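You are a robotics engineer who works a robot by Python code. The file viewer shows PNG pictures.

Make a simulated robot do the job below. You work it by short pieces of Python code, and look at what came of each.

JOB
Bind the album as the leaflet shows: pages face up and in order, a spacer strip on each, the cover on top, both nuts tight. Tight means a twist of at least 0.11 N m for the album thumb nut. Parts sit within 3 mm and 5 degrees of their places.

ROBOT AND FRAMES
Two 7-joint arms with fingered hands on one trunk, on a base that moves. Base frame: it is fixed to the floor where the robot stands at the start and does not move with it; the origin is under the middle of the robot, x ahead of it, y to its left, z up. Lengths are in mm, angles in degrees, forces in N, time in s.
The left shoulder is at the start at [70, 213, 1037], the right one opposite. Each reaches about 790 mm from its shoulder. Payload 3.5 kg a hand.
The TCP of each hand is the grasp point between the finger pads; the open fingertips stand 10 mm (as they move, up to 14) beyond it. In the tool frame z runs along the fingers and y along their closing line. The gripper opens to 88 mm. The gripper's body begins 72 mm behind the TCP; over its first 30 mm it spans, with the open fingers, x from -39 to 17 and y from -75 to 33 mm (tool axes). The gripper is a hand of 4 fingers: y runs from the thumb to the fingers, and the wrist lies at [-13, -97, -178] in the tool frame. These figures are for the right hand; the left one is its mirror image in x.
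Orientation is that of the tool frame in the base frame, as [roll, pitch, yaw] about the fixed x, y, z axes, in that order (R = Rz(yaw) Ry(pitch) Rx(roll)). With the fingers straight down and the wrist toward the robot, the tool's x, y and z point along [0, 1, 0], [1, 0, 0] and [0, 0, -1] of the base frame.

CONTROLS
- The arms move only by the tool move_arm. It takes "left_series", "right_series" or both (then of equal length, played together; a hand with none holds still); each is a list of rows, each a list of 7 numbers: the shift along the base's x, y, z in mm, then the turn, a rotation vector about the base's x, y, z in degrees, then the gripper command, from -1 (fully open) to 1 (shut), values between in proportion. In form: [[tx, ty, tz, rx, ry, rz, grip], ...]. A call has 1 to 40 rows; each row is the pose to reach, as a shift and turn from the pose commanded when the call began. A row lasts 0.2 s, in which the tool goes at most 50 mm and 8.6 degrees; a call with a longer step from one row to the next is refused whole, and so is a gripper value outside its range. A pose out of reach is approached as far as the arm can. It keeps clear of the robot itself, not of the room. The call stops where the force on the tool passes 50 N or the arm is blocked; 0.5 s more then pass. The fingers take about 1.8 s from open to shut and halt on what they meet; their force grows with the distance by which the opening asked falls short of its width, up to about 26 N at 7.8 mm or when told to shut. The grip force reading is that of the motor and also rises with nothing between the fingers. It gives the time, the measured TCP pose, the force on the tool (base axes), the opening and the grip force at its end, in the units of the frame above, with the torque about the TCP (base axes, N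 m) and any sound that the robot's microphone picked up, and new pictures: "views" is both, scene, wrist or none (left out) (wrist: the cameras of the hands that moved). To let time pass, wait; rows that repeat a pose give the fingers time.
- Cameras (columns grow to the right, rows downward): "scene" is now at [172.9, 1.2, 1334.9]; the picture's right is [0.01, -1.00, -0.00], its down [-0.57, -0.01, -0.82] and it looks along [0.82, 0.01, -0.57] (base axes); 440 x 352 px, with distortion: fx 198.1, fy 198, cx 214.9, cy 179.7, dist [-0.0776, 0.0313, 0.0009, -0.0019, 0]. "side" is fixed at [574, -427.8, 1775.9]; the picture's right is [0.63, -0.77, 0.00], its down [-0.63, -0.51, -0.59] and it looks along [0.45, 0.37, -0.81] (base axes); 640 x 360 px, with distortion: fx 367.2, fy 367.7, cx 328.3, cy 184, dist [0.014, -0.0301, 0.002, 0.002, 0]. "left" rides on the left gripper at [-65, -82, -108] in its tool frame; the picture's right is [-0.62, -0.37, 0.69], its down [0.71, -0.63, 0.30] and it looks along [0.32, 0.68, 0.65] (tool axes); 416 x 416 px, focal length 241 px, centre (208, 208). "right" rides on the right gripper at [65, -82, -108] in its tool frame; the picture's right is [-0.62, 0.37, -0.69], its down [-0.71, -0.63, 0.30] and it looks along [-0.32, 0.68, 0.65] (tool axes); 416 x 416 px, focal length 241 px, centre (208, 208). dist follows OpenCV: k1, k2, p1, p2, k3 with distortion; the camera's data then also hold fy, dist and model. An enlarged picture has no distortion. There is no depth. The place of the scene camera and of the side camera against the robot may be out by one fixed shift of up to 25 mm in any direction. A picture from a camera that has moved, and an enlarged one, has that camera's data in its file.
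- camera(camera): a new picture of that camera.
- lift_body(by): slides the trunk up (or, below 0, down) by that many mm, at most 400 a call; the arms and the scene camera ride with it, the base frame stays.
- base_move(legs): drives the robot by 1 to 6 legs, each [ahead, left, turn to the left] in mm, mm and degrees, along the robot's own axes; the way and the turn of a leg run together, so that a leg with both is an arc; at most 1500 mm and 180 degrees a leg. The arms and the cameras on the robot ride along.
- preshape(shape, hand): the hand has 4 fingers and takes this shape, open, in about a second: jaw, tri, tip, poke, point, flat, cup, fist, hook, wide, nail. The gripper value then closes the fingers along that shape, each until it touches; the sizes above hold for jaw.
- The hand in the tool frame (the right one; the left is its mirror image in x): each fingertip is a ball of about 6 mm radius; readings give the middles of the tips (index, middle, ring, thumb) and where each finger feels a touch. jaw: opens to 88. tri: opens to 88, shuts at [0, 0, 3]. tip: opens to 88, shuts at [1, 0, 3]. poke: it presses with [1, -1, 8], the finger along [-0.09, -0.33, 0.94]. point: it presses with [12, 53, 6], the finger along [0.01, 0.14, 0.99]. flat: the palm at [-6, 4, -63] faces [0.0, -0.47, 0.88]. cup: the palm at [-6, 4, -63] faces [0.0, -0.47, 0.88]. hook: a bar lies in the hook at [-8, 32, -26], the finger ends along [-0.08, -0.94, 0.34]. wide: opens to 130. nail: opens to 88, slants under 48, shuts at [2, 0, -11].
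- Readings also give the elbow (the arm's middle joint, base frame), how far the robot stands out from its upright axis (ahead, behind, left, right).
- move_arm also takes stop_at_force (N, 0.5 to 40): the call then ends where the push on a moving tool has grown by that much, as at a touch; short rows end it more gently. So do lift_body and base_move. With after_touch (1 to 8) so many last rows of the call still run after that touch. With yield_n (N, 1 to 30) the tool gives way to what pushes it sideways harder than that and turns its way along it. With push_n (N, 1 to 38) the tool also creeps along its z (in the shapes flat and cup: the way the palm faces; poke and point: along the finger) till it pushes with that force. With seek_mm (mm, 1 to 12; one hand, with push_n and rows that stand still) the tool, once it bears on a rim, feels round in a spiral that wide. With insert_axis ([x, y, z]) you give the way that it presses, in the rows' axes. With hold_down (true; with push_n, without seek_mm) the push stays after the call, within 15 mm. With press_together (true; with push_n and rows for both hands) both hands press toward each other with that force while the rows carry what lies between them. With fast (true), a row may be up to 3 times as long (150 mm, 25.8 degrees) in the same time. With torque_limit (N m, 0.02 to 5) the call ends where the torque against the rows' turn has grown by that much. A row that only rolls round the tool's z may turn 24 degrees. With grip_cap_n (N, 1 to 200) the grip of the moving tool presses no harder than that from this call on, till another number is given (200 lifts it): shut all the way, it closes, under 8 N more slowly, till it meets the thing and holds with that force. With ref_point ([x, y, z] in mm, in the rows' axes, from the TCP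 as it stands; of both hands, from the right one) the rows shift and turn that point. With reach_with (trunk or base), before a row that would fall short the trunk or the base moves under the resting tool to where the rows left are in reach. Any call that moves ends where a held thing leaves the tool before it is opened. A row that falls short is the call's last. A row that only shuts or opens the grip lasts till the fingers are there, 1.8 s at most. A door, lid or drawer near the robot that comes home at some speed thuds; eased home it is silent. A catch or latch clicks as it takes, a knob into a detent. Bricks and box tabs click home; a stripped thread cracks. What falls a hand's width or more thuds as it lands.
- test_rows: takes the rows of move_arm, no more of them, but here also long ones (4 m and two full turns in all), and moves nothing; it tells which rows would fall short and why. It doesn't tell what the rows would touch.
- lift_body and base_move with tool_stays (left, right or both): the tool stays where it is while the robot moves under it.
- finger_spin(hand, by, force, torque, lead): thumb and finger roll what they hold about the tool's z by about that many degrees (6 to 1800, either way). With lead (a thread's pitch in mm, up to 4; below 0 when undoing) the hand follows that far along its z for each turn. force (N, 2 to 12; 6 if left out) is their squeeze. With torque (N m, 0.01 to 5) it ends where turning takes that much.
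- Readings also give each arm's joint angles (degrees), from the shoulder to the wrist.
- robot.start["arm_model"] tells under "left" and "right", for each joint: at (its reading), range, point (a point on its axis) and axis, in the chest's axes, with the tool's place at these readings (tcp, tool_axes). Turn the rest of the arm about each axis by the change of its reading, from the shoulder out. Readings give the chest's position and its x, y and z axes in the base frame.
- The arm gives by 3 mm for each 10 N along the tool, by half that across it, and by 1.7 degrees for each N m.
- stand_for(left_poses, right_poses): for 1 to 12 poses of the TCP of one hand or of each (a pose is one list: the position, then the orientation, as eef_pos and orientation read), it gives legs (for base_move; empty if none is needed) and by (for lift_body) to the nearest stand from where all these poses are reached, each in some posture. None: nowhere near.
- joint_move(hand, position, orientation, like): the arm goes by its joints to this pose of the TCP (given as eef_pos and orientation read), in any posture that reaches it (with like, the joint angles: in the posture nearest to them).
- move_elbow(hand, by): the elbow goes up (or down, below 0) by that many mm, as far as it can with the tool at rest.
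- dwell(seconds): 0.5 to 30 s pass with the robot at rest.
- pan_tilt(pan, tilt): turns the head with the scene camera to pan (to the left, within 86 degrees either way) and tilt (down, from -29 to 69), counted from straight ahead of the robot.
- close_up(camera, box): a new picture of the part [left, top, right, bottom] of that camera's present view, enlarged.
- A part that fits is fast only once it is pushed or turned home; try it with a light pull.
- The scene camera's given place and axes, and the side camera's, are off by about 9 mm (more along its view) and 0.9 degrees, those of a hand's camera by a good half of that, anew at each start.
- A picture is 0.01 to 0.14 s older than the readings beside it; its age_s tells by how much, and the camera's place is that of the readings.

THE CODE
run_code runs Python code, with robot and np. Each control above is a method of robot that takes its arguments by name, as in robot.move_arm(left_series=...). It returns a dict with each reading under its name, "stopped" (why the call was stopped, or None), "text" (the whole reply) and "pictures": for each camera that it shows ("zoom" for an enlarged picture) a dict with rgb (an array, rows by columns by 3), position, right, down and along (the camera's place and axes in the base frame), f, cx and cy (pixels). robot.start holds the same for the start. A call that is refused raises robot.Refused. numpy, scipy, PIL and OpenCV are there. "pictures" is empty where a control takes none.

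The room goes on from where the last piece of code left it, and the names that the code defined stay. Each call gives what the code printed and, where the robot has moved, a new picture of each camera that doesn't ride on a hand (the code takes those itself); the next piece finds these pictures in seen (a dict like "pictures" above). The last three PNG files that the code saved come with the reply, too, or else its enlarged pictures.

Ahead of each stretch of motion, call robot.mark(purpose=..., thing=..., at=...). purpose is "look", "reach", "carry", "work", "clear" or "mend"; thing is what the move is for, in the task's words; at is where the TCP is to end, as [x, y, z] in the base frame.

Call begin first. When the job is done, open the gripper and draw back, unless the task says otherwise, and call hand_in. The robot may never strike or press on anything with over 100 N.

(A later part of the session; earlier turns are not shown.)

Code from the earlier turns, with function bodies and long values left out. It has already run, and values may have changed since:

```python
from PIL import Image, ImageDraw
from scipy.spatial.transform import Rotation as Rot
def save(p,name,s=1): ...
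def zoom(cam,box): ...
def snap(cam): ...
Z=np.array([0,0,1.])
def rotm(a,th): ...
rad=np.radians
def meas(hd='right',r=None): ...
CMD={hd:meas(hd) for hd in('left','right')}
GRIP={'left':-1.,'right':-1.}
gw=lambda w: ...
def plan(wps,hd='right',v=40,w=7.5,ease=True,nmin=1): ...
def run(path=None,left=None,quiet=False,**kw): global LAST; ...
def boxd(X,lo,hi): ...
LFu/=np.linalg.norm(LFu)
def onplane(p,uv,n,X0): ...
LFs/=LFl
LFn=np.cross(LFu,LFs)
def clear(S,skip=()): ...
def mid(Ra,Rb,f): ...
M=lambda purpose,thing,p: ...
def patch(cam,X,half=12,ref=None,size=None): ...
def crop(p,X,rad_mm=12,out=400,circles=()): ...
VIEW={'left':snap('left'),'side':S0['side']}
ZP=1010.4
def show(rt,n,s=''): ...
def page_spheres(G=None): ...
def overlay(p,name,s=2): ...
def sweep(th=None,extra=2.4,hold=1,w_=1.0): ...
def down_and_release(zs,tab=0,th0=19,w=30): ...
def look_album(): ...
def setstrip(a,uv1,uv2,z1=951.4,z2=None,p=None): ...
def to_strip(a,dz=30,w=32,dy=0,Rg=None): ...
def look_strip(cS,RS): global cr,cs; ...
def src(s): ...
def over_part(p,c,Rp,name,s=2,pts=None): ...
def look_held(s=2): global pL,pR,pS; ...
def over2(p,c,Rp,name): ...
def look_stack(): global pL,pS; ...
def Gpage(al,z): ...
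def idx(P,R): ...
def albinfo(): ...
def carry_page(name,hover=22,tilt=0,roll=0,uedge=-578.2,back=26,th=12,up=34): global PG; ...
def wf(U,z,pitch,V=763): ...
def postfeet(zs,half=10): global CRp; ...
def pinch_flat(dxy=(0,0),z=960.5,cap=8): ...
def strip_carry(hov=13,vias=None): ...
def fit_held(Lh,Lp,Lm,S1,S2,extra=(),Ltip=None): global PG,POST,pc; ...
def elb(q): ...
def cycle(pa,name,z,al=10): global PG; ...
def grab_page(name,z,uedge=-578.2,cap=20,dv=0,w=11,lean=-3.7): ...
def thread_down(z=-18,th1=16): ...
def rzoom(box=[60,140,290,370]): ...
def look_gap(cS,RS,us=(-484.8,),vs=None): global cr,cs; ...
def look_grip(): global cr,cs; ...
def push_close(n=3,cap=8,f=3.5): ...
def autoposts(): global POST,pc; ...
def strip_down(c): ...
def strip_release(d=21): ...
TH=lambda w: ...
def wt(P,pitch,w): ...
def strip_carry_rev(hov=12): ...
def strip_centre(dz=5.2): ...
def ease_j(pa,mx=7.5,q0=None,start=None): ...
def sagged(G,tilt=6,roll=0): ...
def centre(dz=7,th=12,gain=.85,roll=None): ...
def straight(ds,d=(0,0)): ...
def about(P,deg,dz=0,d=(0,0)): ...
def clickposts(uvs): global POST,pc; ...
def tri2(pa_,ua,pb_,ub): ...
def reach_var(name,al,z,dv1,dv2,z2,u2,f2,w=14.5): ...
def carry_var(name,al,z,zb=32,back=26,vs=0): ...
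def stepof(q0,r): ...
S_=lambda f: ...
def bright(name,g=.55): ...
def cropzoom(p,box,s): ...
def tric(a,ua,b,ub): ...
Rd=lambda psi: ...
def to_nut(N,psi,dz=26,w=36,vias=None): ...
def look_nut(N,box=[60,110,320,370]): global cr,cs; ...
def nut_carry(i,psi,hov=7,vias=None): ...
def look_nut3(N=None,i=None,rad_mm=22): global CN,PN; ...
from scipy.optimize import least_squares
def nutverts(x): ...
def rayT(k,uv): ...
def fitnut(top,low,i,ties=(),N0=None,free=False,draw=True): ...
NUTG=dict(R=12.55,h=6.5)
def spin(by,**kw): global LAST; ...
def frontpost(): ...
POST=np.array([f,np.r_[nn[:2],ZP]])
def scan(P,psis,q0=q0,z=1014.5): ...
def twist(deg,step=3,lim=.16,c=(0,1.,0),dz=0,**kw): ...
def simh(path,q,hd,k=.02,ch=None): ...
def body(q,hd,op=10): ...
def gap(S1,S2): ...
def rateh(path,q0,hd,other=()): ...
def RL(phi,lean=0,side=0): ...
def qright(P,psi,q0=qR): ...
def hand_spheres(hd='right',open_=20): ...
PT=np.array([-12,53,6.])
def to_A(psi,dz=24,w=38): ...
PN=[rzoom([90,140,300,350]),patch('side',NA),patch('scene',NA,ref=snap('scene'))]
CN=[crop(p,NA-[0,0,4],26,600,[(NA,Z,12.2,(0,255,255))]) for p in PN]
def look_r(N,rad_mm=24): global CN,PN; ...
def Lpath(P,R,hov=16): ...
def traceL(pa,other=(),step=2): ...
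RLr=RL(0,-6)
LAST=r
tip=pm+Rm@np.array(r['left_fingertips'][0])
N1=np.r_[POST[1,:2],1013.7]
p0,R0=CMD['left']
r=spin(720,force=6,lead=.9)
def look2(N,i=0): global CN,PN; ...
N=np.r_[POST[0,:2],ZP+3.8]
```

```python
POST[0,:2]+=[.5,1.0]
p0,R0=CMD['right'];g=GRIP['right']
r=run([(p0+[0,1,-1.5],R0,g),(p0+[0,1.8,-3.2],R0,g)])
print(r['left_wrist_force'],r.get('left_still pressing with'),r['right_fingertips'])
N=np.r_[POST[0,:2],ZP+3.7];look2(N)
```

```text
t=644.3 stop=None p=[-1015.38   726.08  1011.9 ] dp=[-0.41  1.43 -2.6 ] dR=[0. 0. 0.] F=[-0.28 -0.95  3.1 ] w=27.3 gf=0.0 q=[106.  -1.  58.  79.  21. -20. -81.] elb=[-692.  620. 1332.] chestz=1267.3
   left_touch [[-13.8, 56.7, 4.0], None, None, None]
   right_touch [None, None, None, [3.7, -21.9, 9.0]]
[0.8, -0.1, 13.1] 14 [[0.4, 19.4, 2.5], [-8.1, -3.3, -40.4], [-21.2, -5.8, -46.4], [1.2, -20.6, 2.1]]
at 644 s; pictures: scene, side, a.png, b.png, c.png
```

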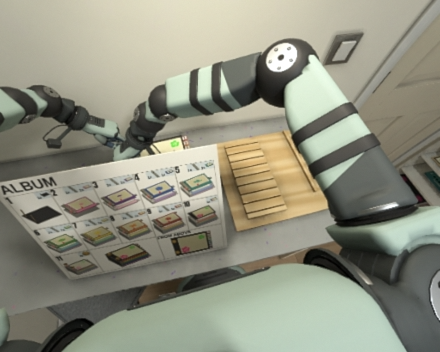

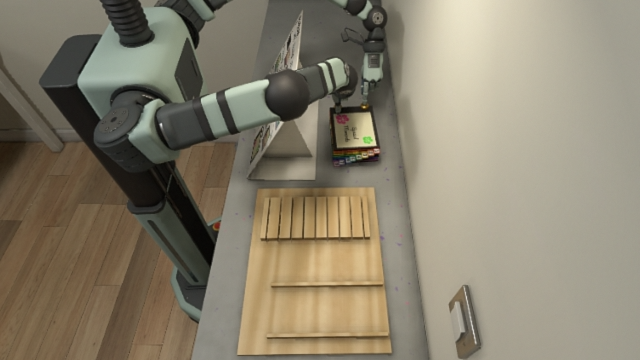

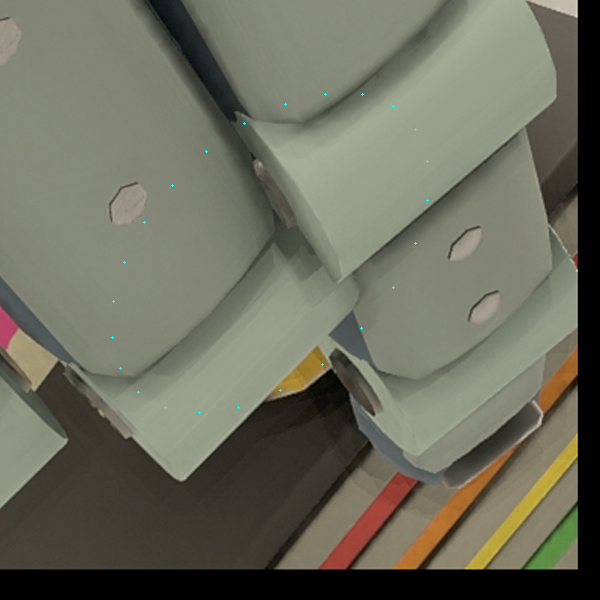

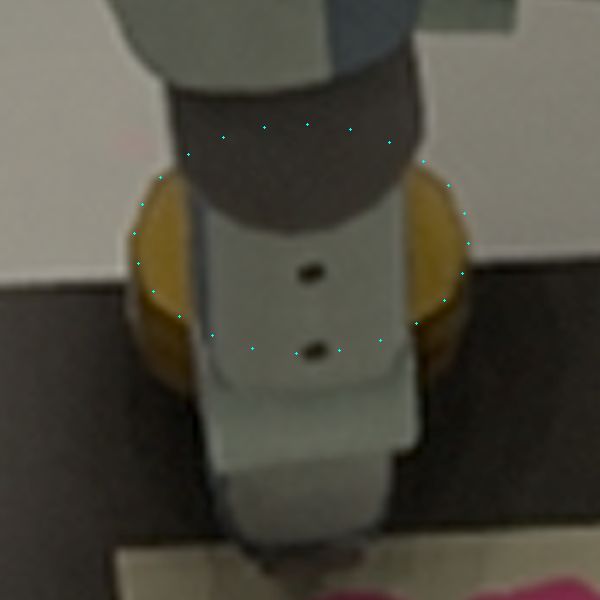

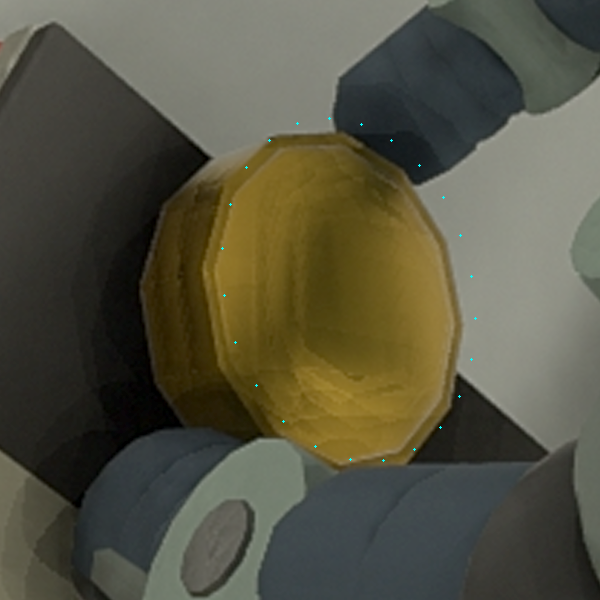

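```python
p0,R0=CMD['right'];g=GRIP['right']
r=run([(p0+[0,-.6,1.9],R0,g)])
if not r.get('right_touch') or r['right_touch'][3] is None:
    r=spin(720,force=6,lead=.05)
print(r['left_wrist_force'],r.get('left_still pressing with'),r['right_fingertips'])
N=np.r_[POST[0,:2],ZP+2.1];look2(N)
```

```text
t=645.0 stop=None p=[-1015.13   726.52  1013.7 ] dp=[-0.17  2.48 -2.7 ] dR=[0. 0. 0.] F=[0.39 0.46 0.5 ] w=28.1 gf=0.0 q=[106.  -1.  58.  79.  21. -20. -81.] elb=[-691.  616. 1333.] chestz=1267.2
   left_touch [[-12.7, 57.0, 3.8], None, None, None]
   right_touch [None, None, None, [-0.6, -14.1, 1.5]]
[0.3, -0.1, 14.5] 14 [[0.4, 19.4, 2.5], [-8.1, -3.3, -40.4], [-21.2, -5.8, -46.4], [-1.2, -19.8, 2.1]]
at 645 s; pictures: scene, side, a.png, b.png, c.png
```

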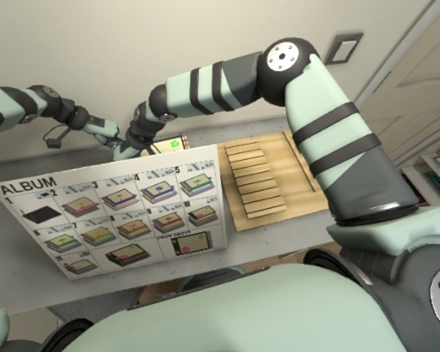

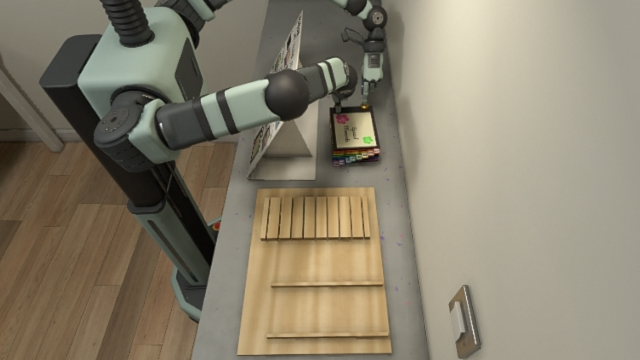

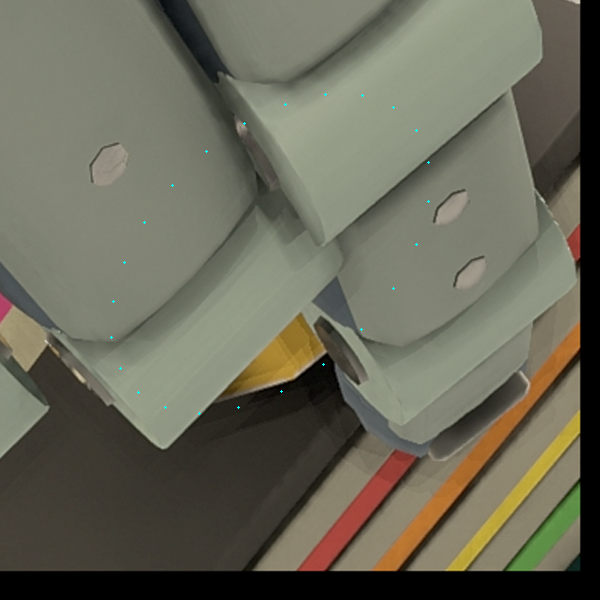

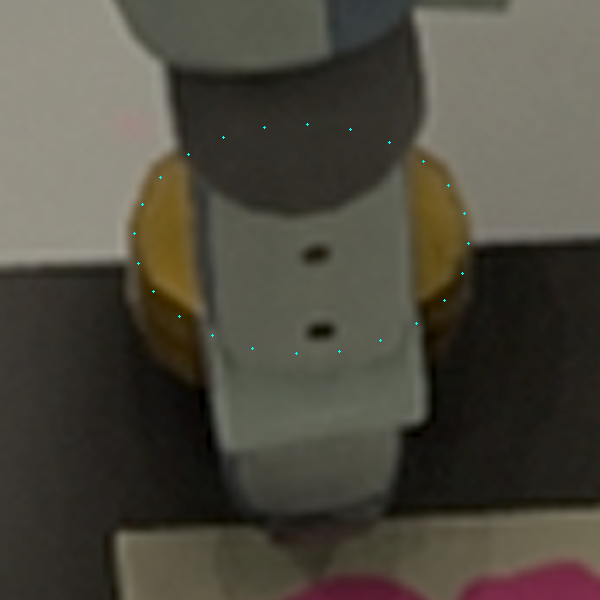

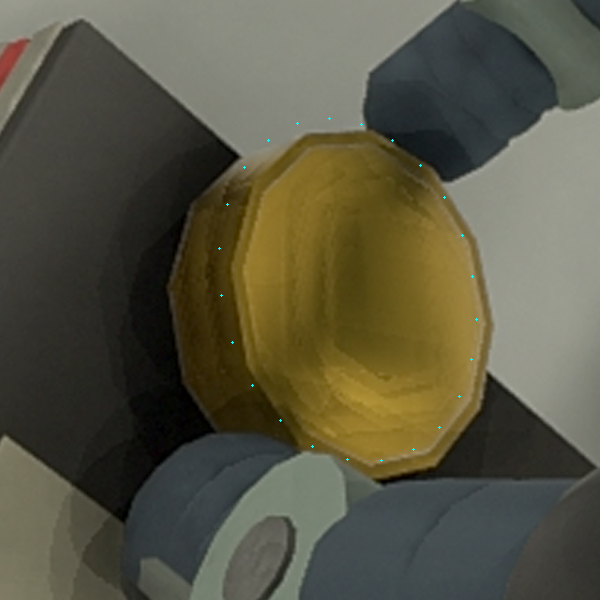

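```python
r=spin(900,force=6,lead=.05)
print(r['left_wrist_force'],r.get('left_still pressing with'),r['right_fingertips'])
N=np.r_[POST[0,:2],ZP+2.1];look2(N)
```

```text
t=743.3 stop=it turns too hard, or the strokes slip, at about 0.24 N m p=[-1001.14   728.05  1012.6 ] dp=[0. 0. 0.] dR=[0. 0. 0.] F=[ 1.16 -0.33  5.9 ] w=33.5 gf=0.1 q=[115.  -3.  50.  93.  19.   3. -46.] elb=[-698.  602. 1376.] chestz=1268.3
   left_mean force [0.52, 2.14, 13.46]
   left_touch [[-12.5, 58.2, 2.3], None, None, None]
   right_mean force [-0.66, 0.2, 5.21]
   right_touch [None, None, None, [2.2, -24.9, 10.4]]
['time: 743.3', 'right_mean force: [-0.66, 0.2, 5.21]', 'right_ft_torque: [-0.05, 0.14, 0.02]', 'right_gripper_width: 33.5', 'right_finger_force: 0.1', 'right_shape: tip', 'right_fingertips: [[-0.1, 24.0, 2.5], [-5.8, -2.9, -39.6], [-21.1, -5.9, -46.1], [-1.4, -22.4, 3.4]]', 'right_touch: [-, -, -, [2.2, -24.9, 10.4]]', 'fingers rolled: 514.0', 'strokes: 13', 'stopped: it turns too hard, or the strokes slip, at about 0.24 N m']
[0.2, 2.3, 14.6] 14 [[-0.1, 24.0, 2.5], [-5.8, -2.9, -39.6], [-21.1, -5.9, -46.1], [-1.4, -22.4, 3.4]]
at 743 s; pictures: scene, side, a.png, b.png, c.png
```

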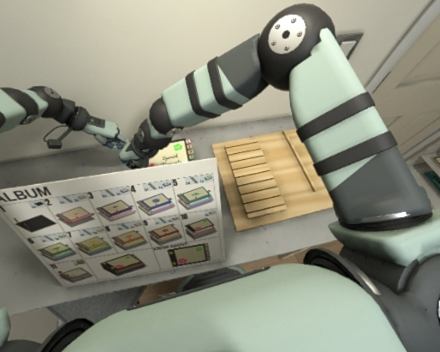

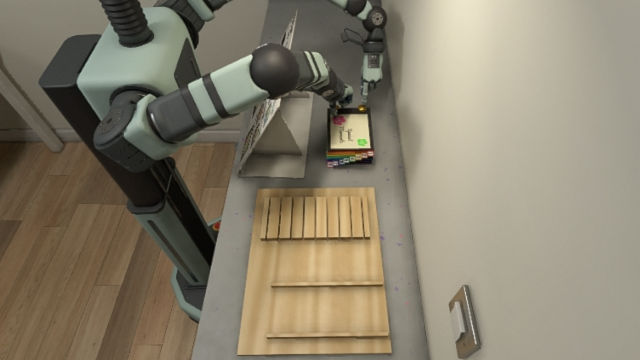

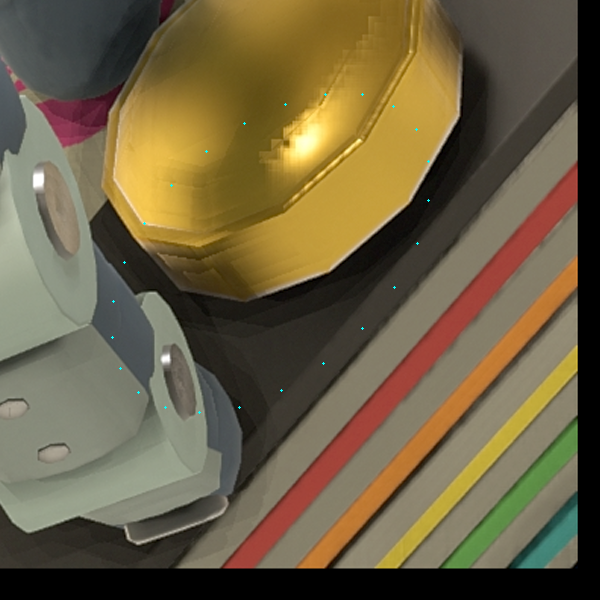

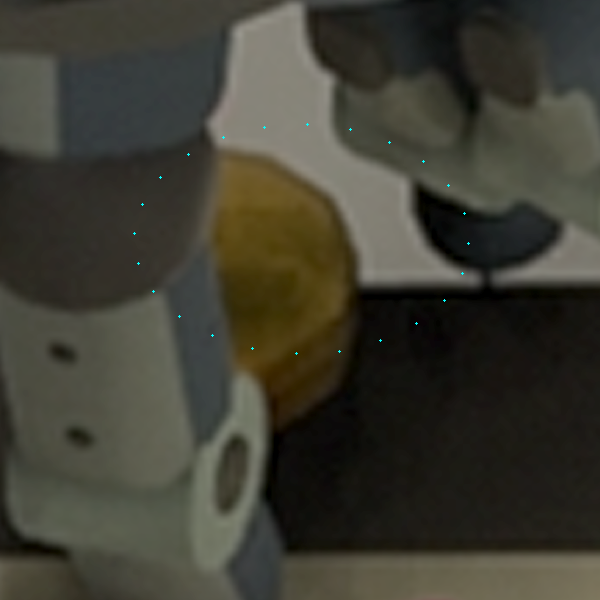

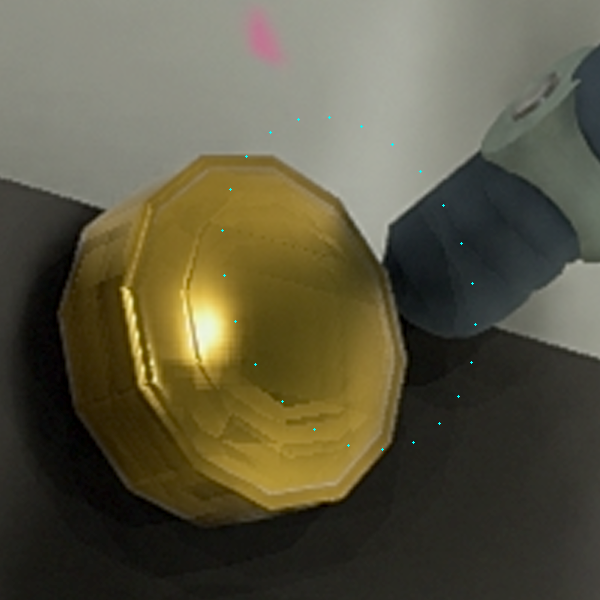

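```python
print(LAST['text'][-1500:])
pm,Rm=meas();print(pm,np.degrees(Rot.from_matrix(Rm@Rd(0).T).as_rotvec()))
s=snap('scene');Image.fromarray(s['rgb']).resize((1100,880),Image.BICUBIC).save('a.png')
sZ=zoom('side',[200,0,420,200]);save(sZ,'b.png',2)
s=snap('right');Image.fromarray(s['rgb']).resize((832,832)).save('c.png')
```

```text
time: 743.3
left_eef_pos: [1343.7, 68.1, 1022.5]
left_orientation: [-175.5, -0.1, -49.9]
left_wrist_force: [0.2, 2.3, 14.6]
left_mean force: [0.52, 2.14, 13.46]
left_still pressing with: 14
left_ft_torque: [-0.39, 0.71, -0.08]
left_gripper_width: 0.0
left_finger_force: 0.1
left_shape: point
left_fingertips: [[-11.7, 52.6, 0.1], [8.1, -6.9, -47.8], [20.7, -7.7, -52.6], [-14.7, 25.2, -22.0]]
left_touch: [[-12.5, 58.2, 2.3], -, -, -]
left_joint angles: [114.8, 22.3, 21.9, 68.5, -4.8, -54.5, -97.3]
left_elbow: [1279.2, 326.9, 1359.2]
right_eef_pos: [1234.6, 90.0, 1012.6]
right_orientation: [178.9, 0.6, 98.6]
right_wrist_force: [-1.1, -0.5, 5.9]
right_mean force: [-0.66, 0.2, 5.21]
right_ft_torque: [-0.05, 0.14, 0.02]
right_gripper_width: 33.5
right_finger_force: 0.1
right_shape: tip
right_fingertips: [[-0.1, 24.0, 2.5], [-5.8, -2.9, -39.6], [-21.1, -5.9, -46.1], [-1.4, -22.4, 3.4]]
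right_touch: [-, -, -, [2.2, -24.9, 10.4]]
right_joint angles: [115.2, -3.3, 49.9, 93.1, 19.2, 3.3, -45.7]
right_elbow: [921.9, -9.2, 1375.6]
trunk travel left (down, up): [-831.0, 9.0]
robot x, y, heading: [818.5, 364.9, -47.8]
stands out: [627.0, 265.0, 385.0, 274.0]
chest position: [824.2, 363.5, 1268.3]
chest axes: [[0.6687, -0.7435, -0.0011], [0.7435, 0.6687, -0.0007], [0.0013, -0.0003, 1.0]]
head pan, tilt: [-15.0, 61.9]
fingers rolled: 514.0
strokes: 13
stopped: it turns too hard, or the strokes slip, at about 0.24 N m
[-1001.14   728.05  1012.6 ] [  0.89   0.91 -31.59]
at 743 s; pictures: a.png, b.png, c.png
```

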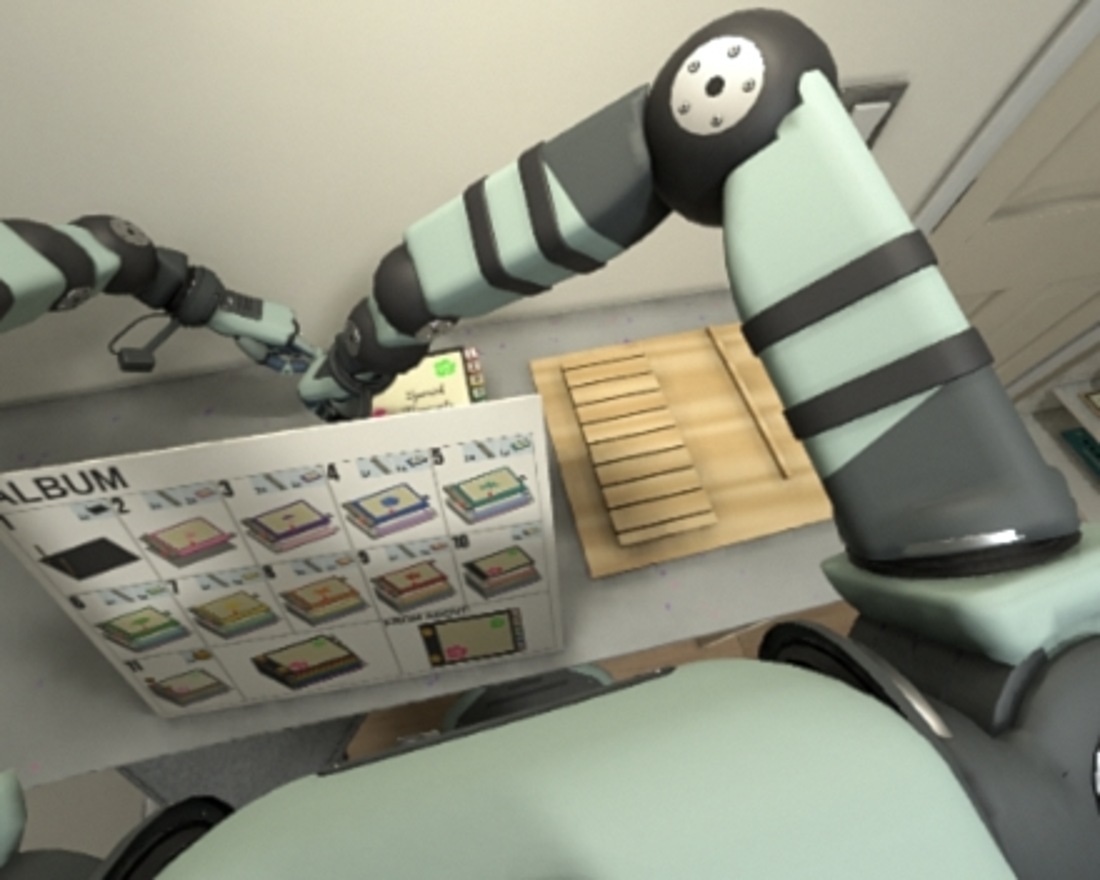

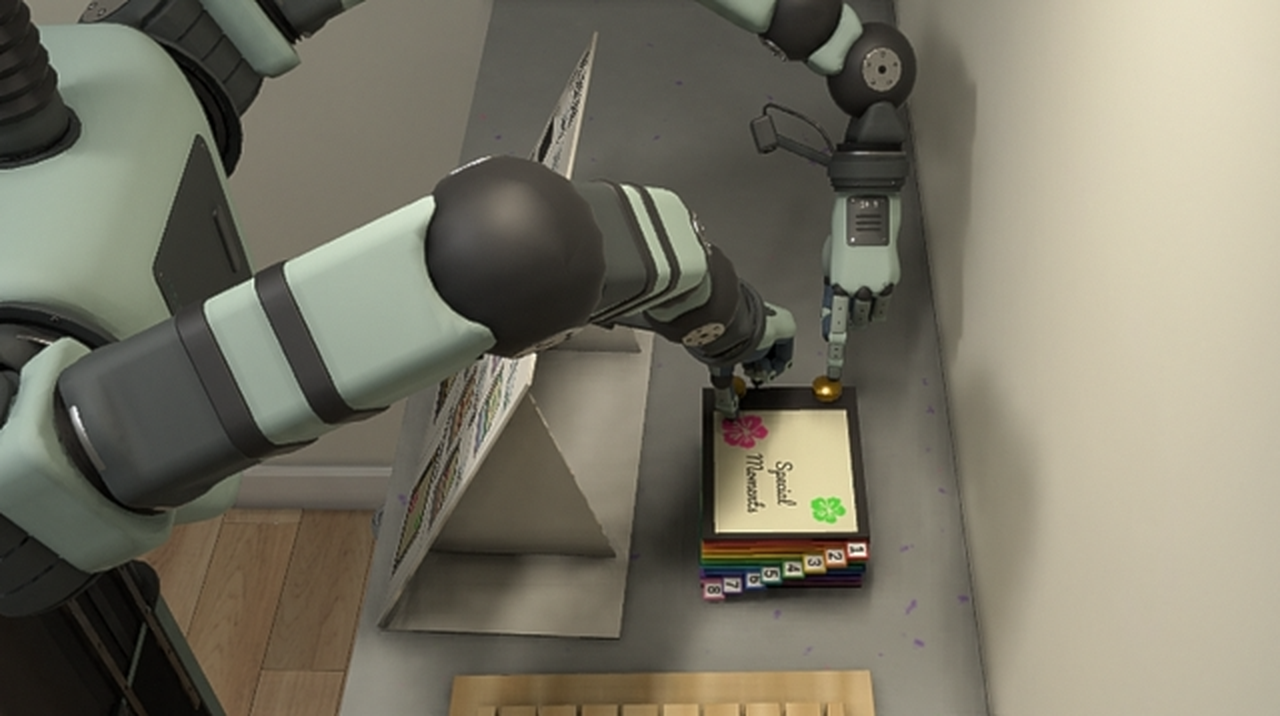

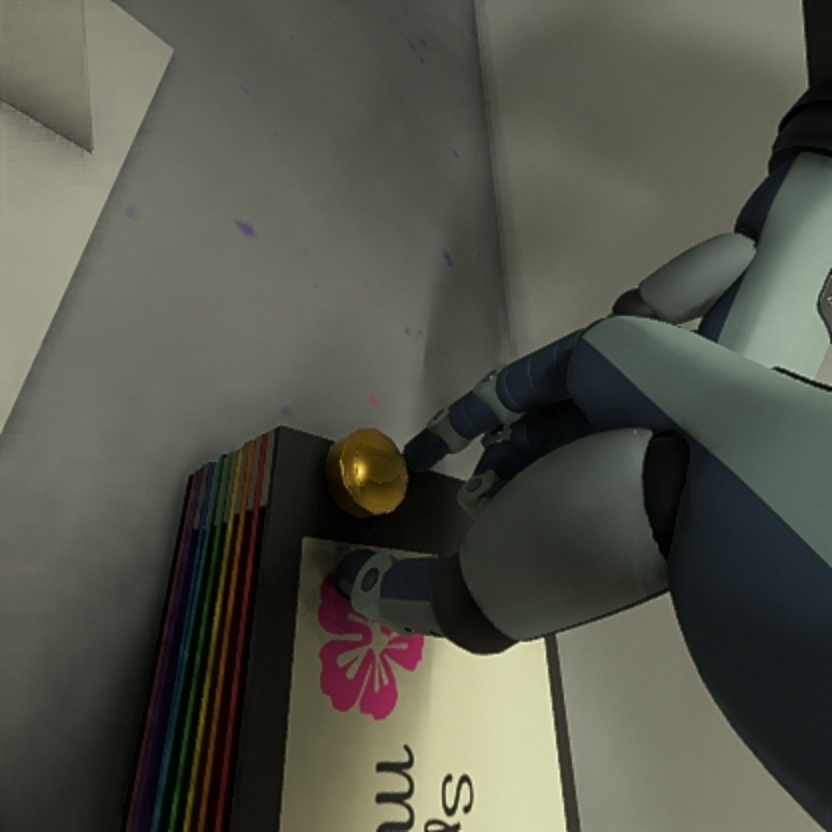

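```python
print(sZ['rgb'].shape)
sv=VIEW['side']
for nm,old,new,z in(('front corner',(248.3,179.2),(378,628),941),('rear corner',(315.6,179.8),(619,638),941),('far top',(302.3,10),(595,33),1204)):
    a=onplane(sv,old,Z,[0,0,z]);b=onplane(sZ,((new[0]+.5)/2-.5,(new[1]+.5)/2-.5),Z,[0,0,z]);print(nm,a.round(1),b.round(1),(b-a).round(1))
print('table edge',[onplane(sZ,(x/2,y/2),Z,[0,0,939]).round(1) for x,y in((340,705),(378,520),(462,160),(490,10))])
for nm,u in(('cover FL',(702,388)),('cover RL',(855,388)),('cover FR',(701,539)),('cover RR',(869,539))): print(nm,onplane(sZ,(u[0]/2,u[1]/2),Z,[0,0,1002.4]).round(1))
N1=onplane(sZ,(826/2,385/2),Z,[0,0,1013.7]);print(N1)
p=patch('side',[-1012,760,1005]);CS=crop(p,np.array([-1012,760,1005.]),75,900);Image.fromarray(CS[0]).save('a.png');bright('a.png',.7)
VIEW['left']=snap('left');Image.fromarray(VIEW['left']['rgb']).resize((832,832)).save('b.png')
```

```text
(358, 640, 3)
front corner [-799.7  468.7  941. ] [-814.8  433.   941. ] [-15.  -35.8  -0. ]
rear corner [-794.8  658.6  941. ] [-802.1  624.9  941. ] [ -7.3 -33.8   0. ]
far top [-1213.9   624.1  1204. ] [-1221.3   608.8  1204. ] [ -7.4 -15.3   0. ]
table edge [array([-742.1,  413.8,  939. ]), array([-931.2,  417.1,  939. ]), array([-1451.7,   437. ,   939. ]), array([-1764.1,   440.4,   939. ])]
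cover FL [-1020.    693.1  1002.4]
cover RL [-1017.9   823.   1002.4]
cover FR [-850.3  690.9 1002.4]
cover RR [-848.4  820.7 1002.4]
[-1009.61   797.04  1013.7 ]
at 743 s; pictures: a.png, b.png
```

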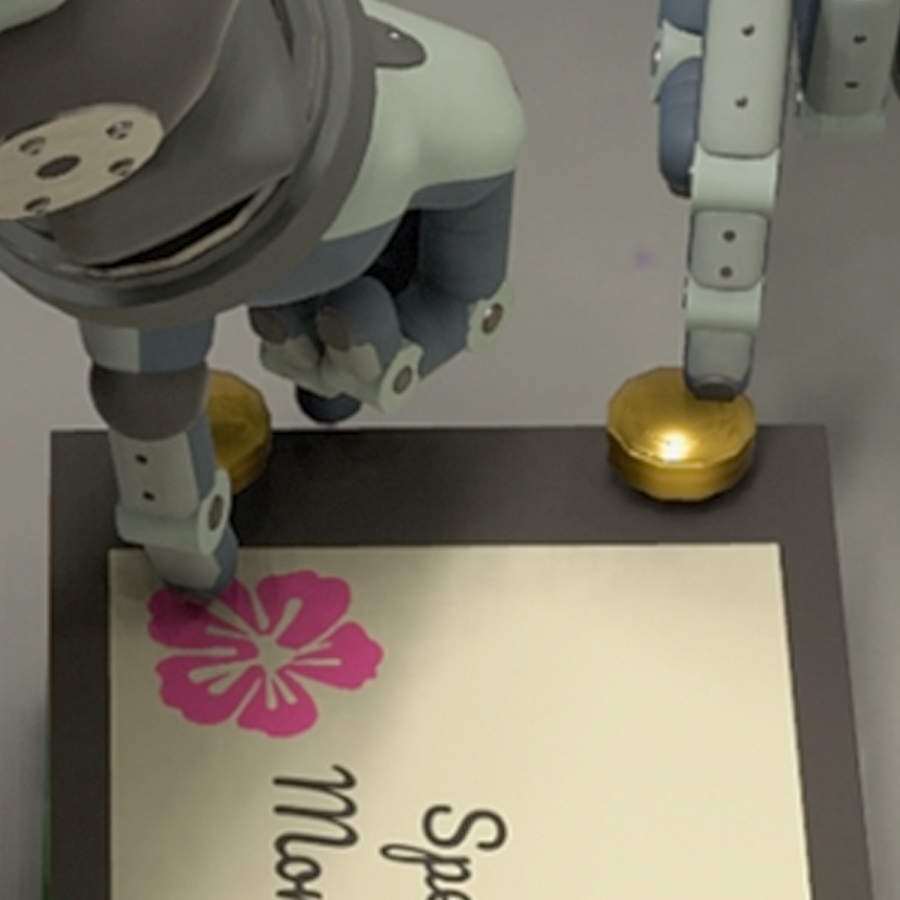

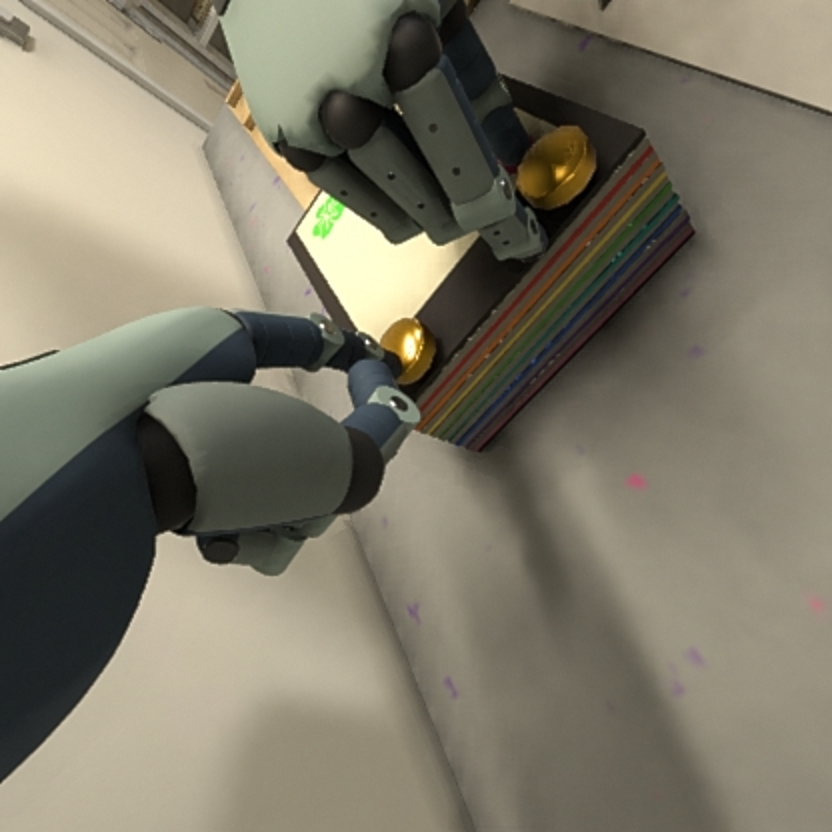

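```python
Rl=rotm(Z,rad(-2.6));LFa=np.array([-816.,431,945]);LFu,LFs,LFn=Rl@LFu,Rl@LFs,Rl@LFn
_clear0=clear if '_clear0' not in globals() else _clear0
def clear(S,skip=()):
    o=_clear0(S,skip);X=S[:,:3];rr=S[:,3]
    o['rib']=min((boxd(X,[-1226,500,939],[-800,vv-14,zz])-rr).min() for vv,zz in[(662,945),(647,1000),(632,1060),(617,1130)]);o.pop('rack');return o
POST[1,:2]=N1[:2];POST[0,:2]=[-1010.9,717.0];pc=POST.mean(0)
x,base,n=fitnut({1:[(262,153),(318,183),(352,235)],2:[(203,155),(273,155),(335,195),(388,268),(407,360),(390,445),(345,502),(270,508),(197,470),(145,388),(125,290),(147,205)]},{2:[(88,222),(59,315),(76,413),(130,492),(205,525)]},0,N0=np.r_[POST[0,:2],1012.6])
print(x[:3]);albinfo()
```

```text
rms 0.28 top-post [ 0.26 -0.16  4.92] base-post [ 0.19 -0.35 -4.37] axis lean U,V deg [0.4 1.1] phase 1.0 R,h [12.53  6.51] cam shift [-1.8 -0.5  1.7]
[-1010.64   716.84  1015.32]
yaw -0.9 shift [-20.15 -19.02] 27.7 [[-1010.9    717.    1010.4 ]
 [-1009.61   797.04  1010.4 ]]
at 743 s; pictures: a.png, b.png, c.png
```

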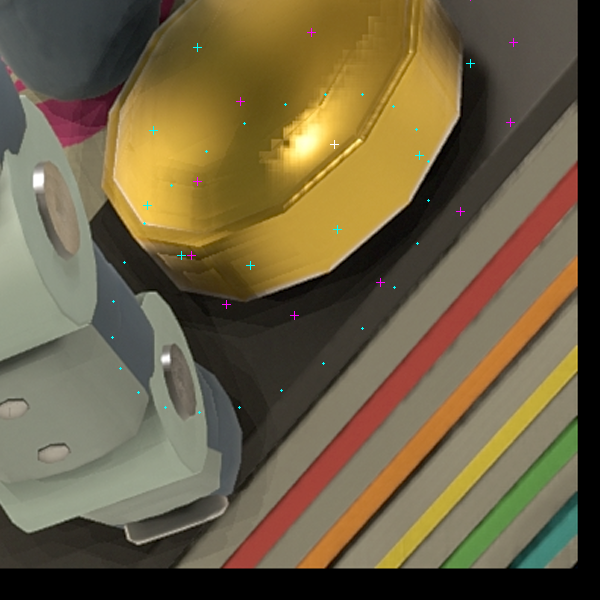

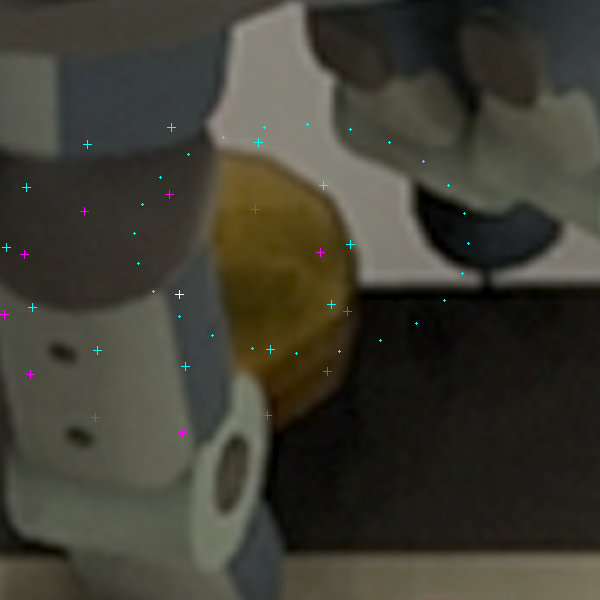

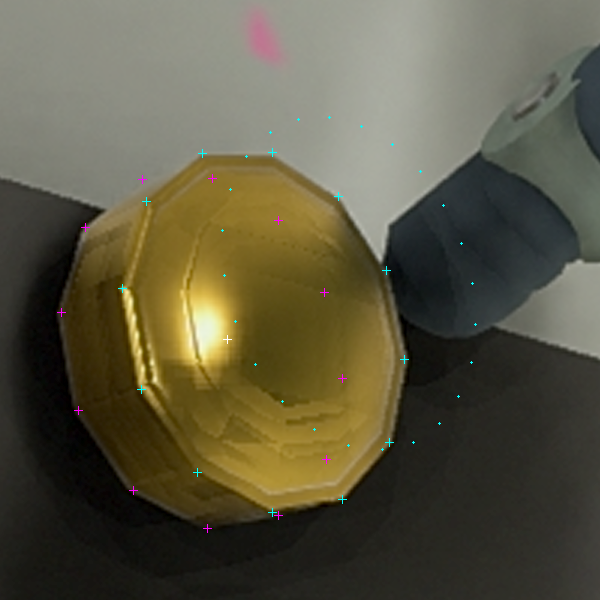

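```python
X=np.array([-1012,707,1008.])
PN=[zoom('left',[240,40,344,144]),patch('side',X),rzoom([115,190,225,300])]
CN=[crop(PN[0],X+[3,0,0],30,900),crop(PN[1],X,30,900),crop(PN[2],X,30,900)]
for c,n_ in zip(CN,('a.png','b.png','c.png')): Image.fromarray(c[0]).save(n_);bright(n_,.65)
```

```text
at 743 s; pictures: a.png, b.png, c.png
```

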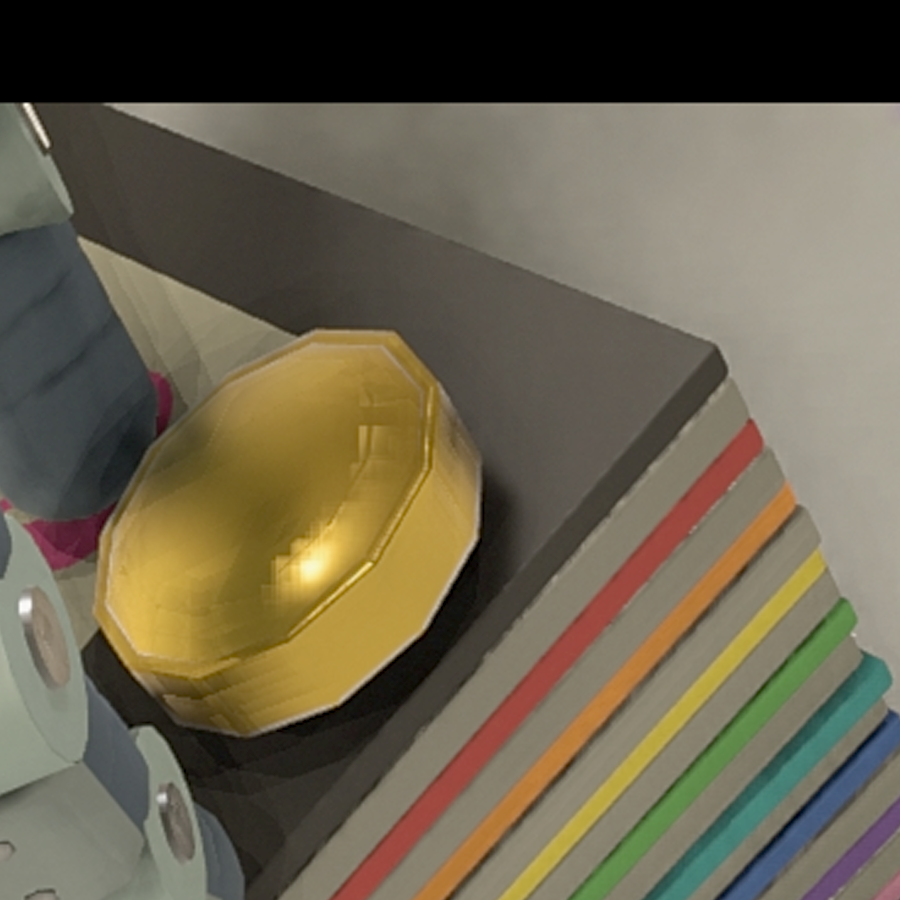

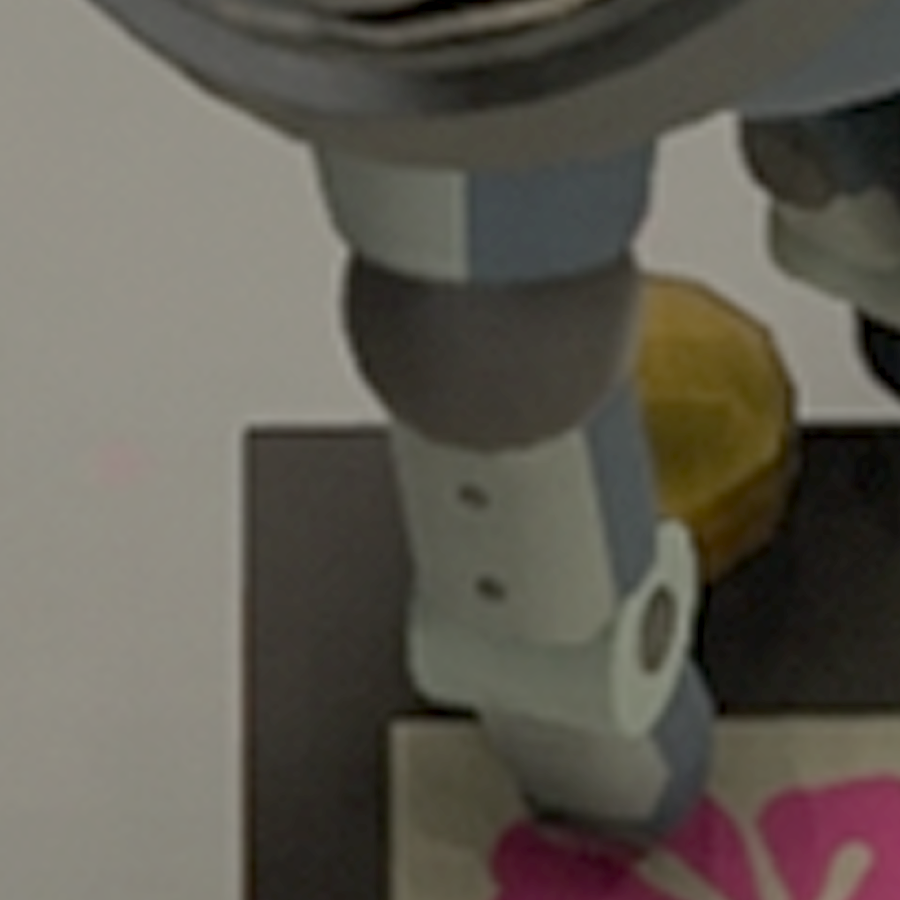

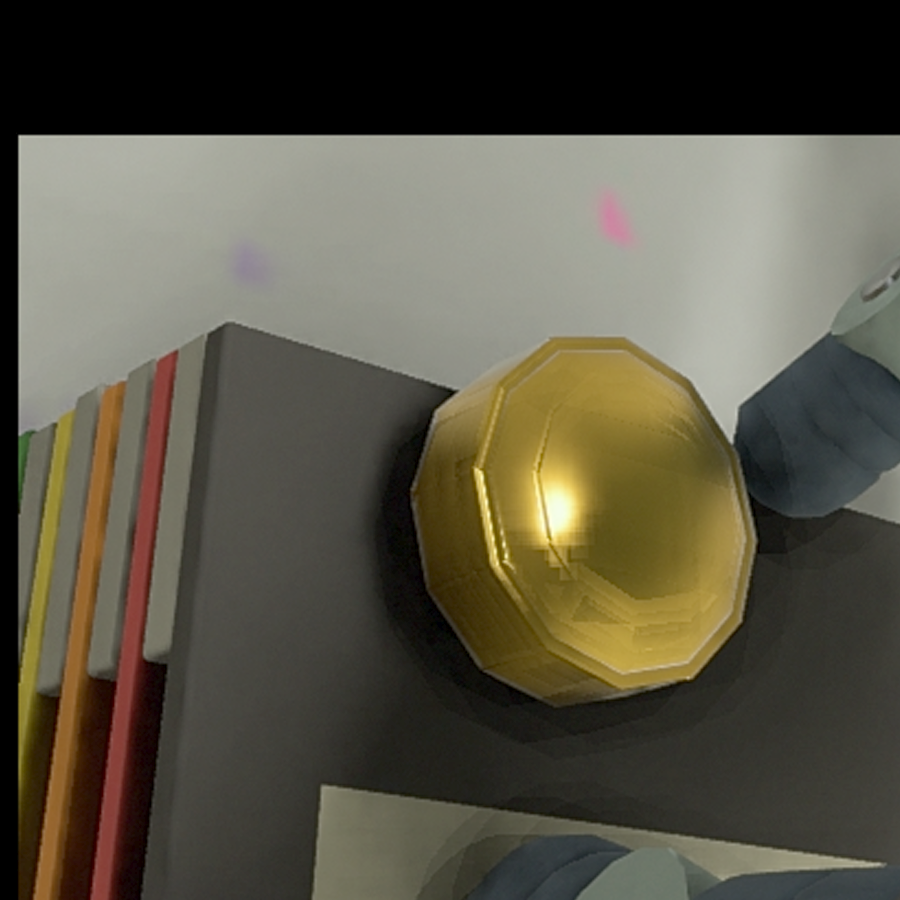

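```python
def fit2(top,low,ties,N0,T0):
    """ties: {name:{cam:click}} points on the cover top; both hand cameras may shift"""
    ob=[(k,rayT(k,u),0) for k in top for u in top[k]]+[(k,rayT(k,u),1) for k in low for u in low[k]];nm=list(ties);ti=[(j,k,rayT(k,u)) for j,a in enumerate(nm) for k,u in ties[a].items()]
    sh=lambda x,k:x[8:11] if k==2 else x[11:14] if k==0 else np.zeros(3)
    def res(x):
        V=nutverts(x);o_=[]
        for k,(o,d),l in ob:
            e=V[l]-o-sh(x,k);e=e-np.outer(e@d,d);o_+=list(e[np.argmin((e**2).sum(1))]*(.4 if k==1 else 1))
        for j,k,(o,d) in ti:
            e=np.r_[x[14+2*j:16+2*j],1002.4]-o-sh(x,k);o_+=list(2*(e-(e@d)*d))
        return np.r_[o_,x[8:11]*.1,x[11:14]*.05,(x[6]-NUTG['R'])*5,(x[7]-NUTG['h'])*5,x[3:5]*10]
    best=min((least_squares(res,np.r_[N0,0,0,ph,NUTG['R'],NUTG['h'],0,0,0,s0,np.ravel(T0)]) for ph in np.linspace(0,np.pi/6,4,endpoint=False) for s0 in([0,0,0],LSH)),key=lambda s:s.cost);x=best.x
    print(f' rms {np.sqrt(2*best.cost/len(ob)):.2f} nut top',x[:3].round(2),'over cover %.2f'%(x[2]-1002.4),'lean',np.degrees(x[3:5]).round(1),'phase %.1f'%(np.degrees(x[5])%30),'shift R',x[8:11].round(1),'L',x[11:14].round(1),{a:x[14+2*j:16+2*j].round(2) for j,a in enumerate(nm)});return x
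o,d=rayT(0,(715,342));K0=np.array([-1020,693.1,1002.4]);e=K0-o;LSH=e-(e@d)*d;print(LSH)
xf=fit2({0:[(316,329),(395,331),(440,385),(434,470),(376,566),(291,643),(198,682),(127,668),(94,611)],1:[(692,279),(756,312)],2:[(552,338),(627,338),(685,378),(737,449),(757,540),(740,622),(694,680),(618,688),(543,648),(494,568),(474,468),(497,385)]},
 {0:[(482,462),(479,538),(424,630),(337,707),(245,737),(177,724)],2:[(435,408),(411,495),(428,590),(482,670),(555,705)]},
 {'K':{0:(715,342),1:(244,428),2:(230,321)},'L':{1:(391,718),2:(321,785)}},np.array([-1010.8,717,1013.5]),[[-1020,693],[-992,703]])
```

```text
[-2.37 -0.62 -1.95]
 rms 0.27 nut top [-1010.36   717.12  1014.28] over cover 11.88 lean [0.3 0.2] phase 0.4 shift R [-1.6 -0.   0.5] L [-2.  -1.1 -3.3] {'K': array([-1020.85,   693.29]), 'L': array([-992.11,  702.78])}
at 743 s; pictures: none, as the robot has not moved
```

```python
POST[0,:2]=xf[:2];POST[1,:2]=POST[0,:2]+80*np.array([np.sin(rad(.9)),np.cos(rad(.9))]);pc=POST.mean(0);print(POST)
qR=LAST['right_joint angles'];qL=LAST['left_joint angles']
peL=np.r_[POST[1,:2],1013.7]-RLr@PT;qLe=rateh(plan([(peL,RLr)],hd='left',v=10),qL,'left')['Q'][-1];OL=body(qLe,'left')[0]
for psi in(60,50,40,30,0,-20,-30,-40,-50):
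    q=qright(POST[0],psi,qR);S=body(q,'right',32)[0];print(psi,q.round(),{k:round(v) for k,v in clear(S).items() if v<70},'left hand',round(gap(S,OL)))
```

```text
[[-1010.36   717.12  1010.4 ]
 [-1009.11   797.11  1010.4 ]]
60 [  96.  -22.   33.   33.  -13.  -83. -105.] {'wall': 66, 'leaf': 7, 'rib': 54, 'table': 66} left hand 16
50 [101. -18.  34.  44. -13. -71. -98.] {'leaf': 32, 'rib': 56, 'table': 66} left hand 24
40 [105. -15.  36.  54. -10. -61. -93.] {'leaf': 50, 'rib': 59, 'table': 66} left hand 31
30 [108. -12.  38.  62.  -7. -51. -89.] {'leaf': 59, 'rib': 63, 'table': 66} left hand 33
0 [113.  -5.  44.  81.   4. -22. -71.] {'leaf': 60, 'rib': 29, 'table': 66} left hand 35
-20 [115.  -4.  48.  90.  14.  -6. -55.] {'leaf': 38, 'rib': 2, 'table': 66} left hand 30
-30 [115.  -5.  50.  92.  19.   1. -46.] {'leaf': 28, 'rib': -5, 'table': 66} left hand 28
-40 [116.  -6.  52.  94.  26.   7. -35.] {'leaf': 20, 'rib': -10, 'table': 66} left hand 28
-50 [116.  -9.  54.  94.  33.  11. -23.] {'leaf': 10, 'rib': -12, 'table': 66} left hand 29
at 743 s; pictures: none, as the robot has not moved
```

```python
pl,Rl_=meas('left');CMD['left']=(pl-[0,0,4.2],Rl_);tl=np.r_[POST[1,:2]+[-50.9,11.6],1027.5];print(pl,tl)
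p0,R0=CMD['right'];Re=Rd(45);cT=np.array([0,-.5,0]);pe=np.r_[POST[0,:2],1017]-Re@cT
pa=plan([(p0+[0,0,15],mid(R0,Re,.08),gw(36)),(pe+[1,1,12],mid(R0,Re,.7),gw(36)),(pe+[0,0,5],Re,gw(36)),(pe,Re,gw(36))],v=9,w=8)
rt=rateh(pa,LAST['right_joint angles'],'right',[OL]);show(rt,len(pa))
pb=plan([(np.r_[pl[:2],1029.5],Rl_),(np.r_[tl[:2],1031],Rl_),(tl,Rl_)],hd='left',v=4)
M('mend','front thumb nut',pe)
r=run(pa,left=pb)
print(r['right_fingertips'],r['left_fingertips'],r.get('left_still pressing with'))
N=np.r_[POST[0,:2],1014.2]
def look3(N,NL,rad_mm=24):
    global PN,CN
    PN=[patch('side',(N+NL)/2),rzoom([120,180,270,330])]
    CN=[crop(PN[0],(N+NL)/2,62,900,[(N,Z,12.2,(0,255,255)),(NL,Z,12.2,(0,255,255))]),crop(PN[1],N-[0,0,6],rad_mm,600,[(N,Z,12.2,(0,255,255))])]
    for c,n in zip(CN,('a.png','b.png')): Image.fromarray(c[0]).save(n);bright(n,.7)
look3(N,np.r_[POST[1,:2],1013.7])
```

```text
[-1070.34   815.19  1022.5 ] [-1060.01   808.71  1027.5 ]
 13 rows; margin 7.0 err 0 step 8 {'wall': 78, 'leaf': 35, 'rib': 2, 'board': 204, 'table': 69, 'switch': 378, 'arm0': 20} end q [103. -16.  36.  50. -10. -66. -97.]
t=747.1 stop=None p=[-1012.2    716.98  1014.6 ] dp=[-1.48  0.21 -2.4 ] dR=[-0.07  0.07 -0.1 ] F=[-0.91 -0.15  0.  ] w=35.3 gf=0.1 q=[104. -16.  37.  52.  -9. -65. -97.] elb=[-760.  603. 1316.] chestz=1266.9
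   left_touch [[-12.0, 56.1, 3.7], None, None, None]
t=747.1 stop=None p=[-1060.27   808.52  1025.1 ] dp=[-0.26 -0.19 -2.4 ] dR=[-0.2  1.1  0.1] F=[-0.7  -0.06  2.8 ] w=0.0 gf=0.0 q=[118.  21.  21.  73.  -4. -52. -96.] elb=[-1183.   573.  1374.] chestz=1266.9
   left_touch [[-12.0, 56.1, 3.7], None, None, None]
[[-0.1, 24.0, 2.5], [-5.8, -2.9, -39.6], [-21.1, -5.9, -46.1], [0.0, -24.7, 2.7]] [[-11.7, 52.6, 0.1], [8.1, -6.9, -47.8], [20.7, -7.7, -52.6], [-14.7, 25.2, -22.0]] None
at 747 s; pictures: scene, side, a.png, b.png
```

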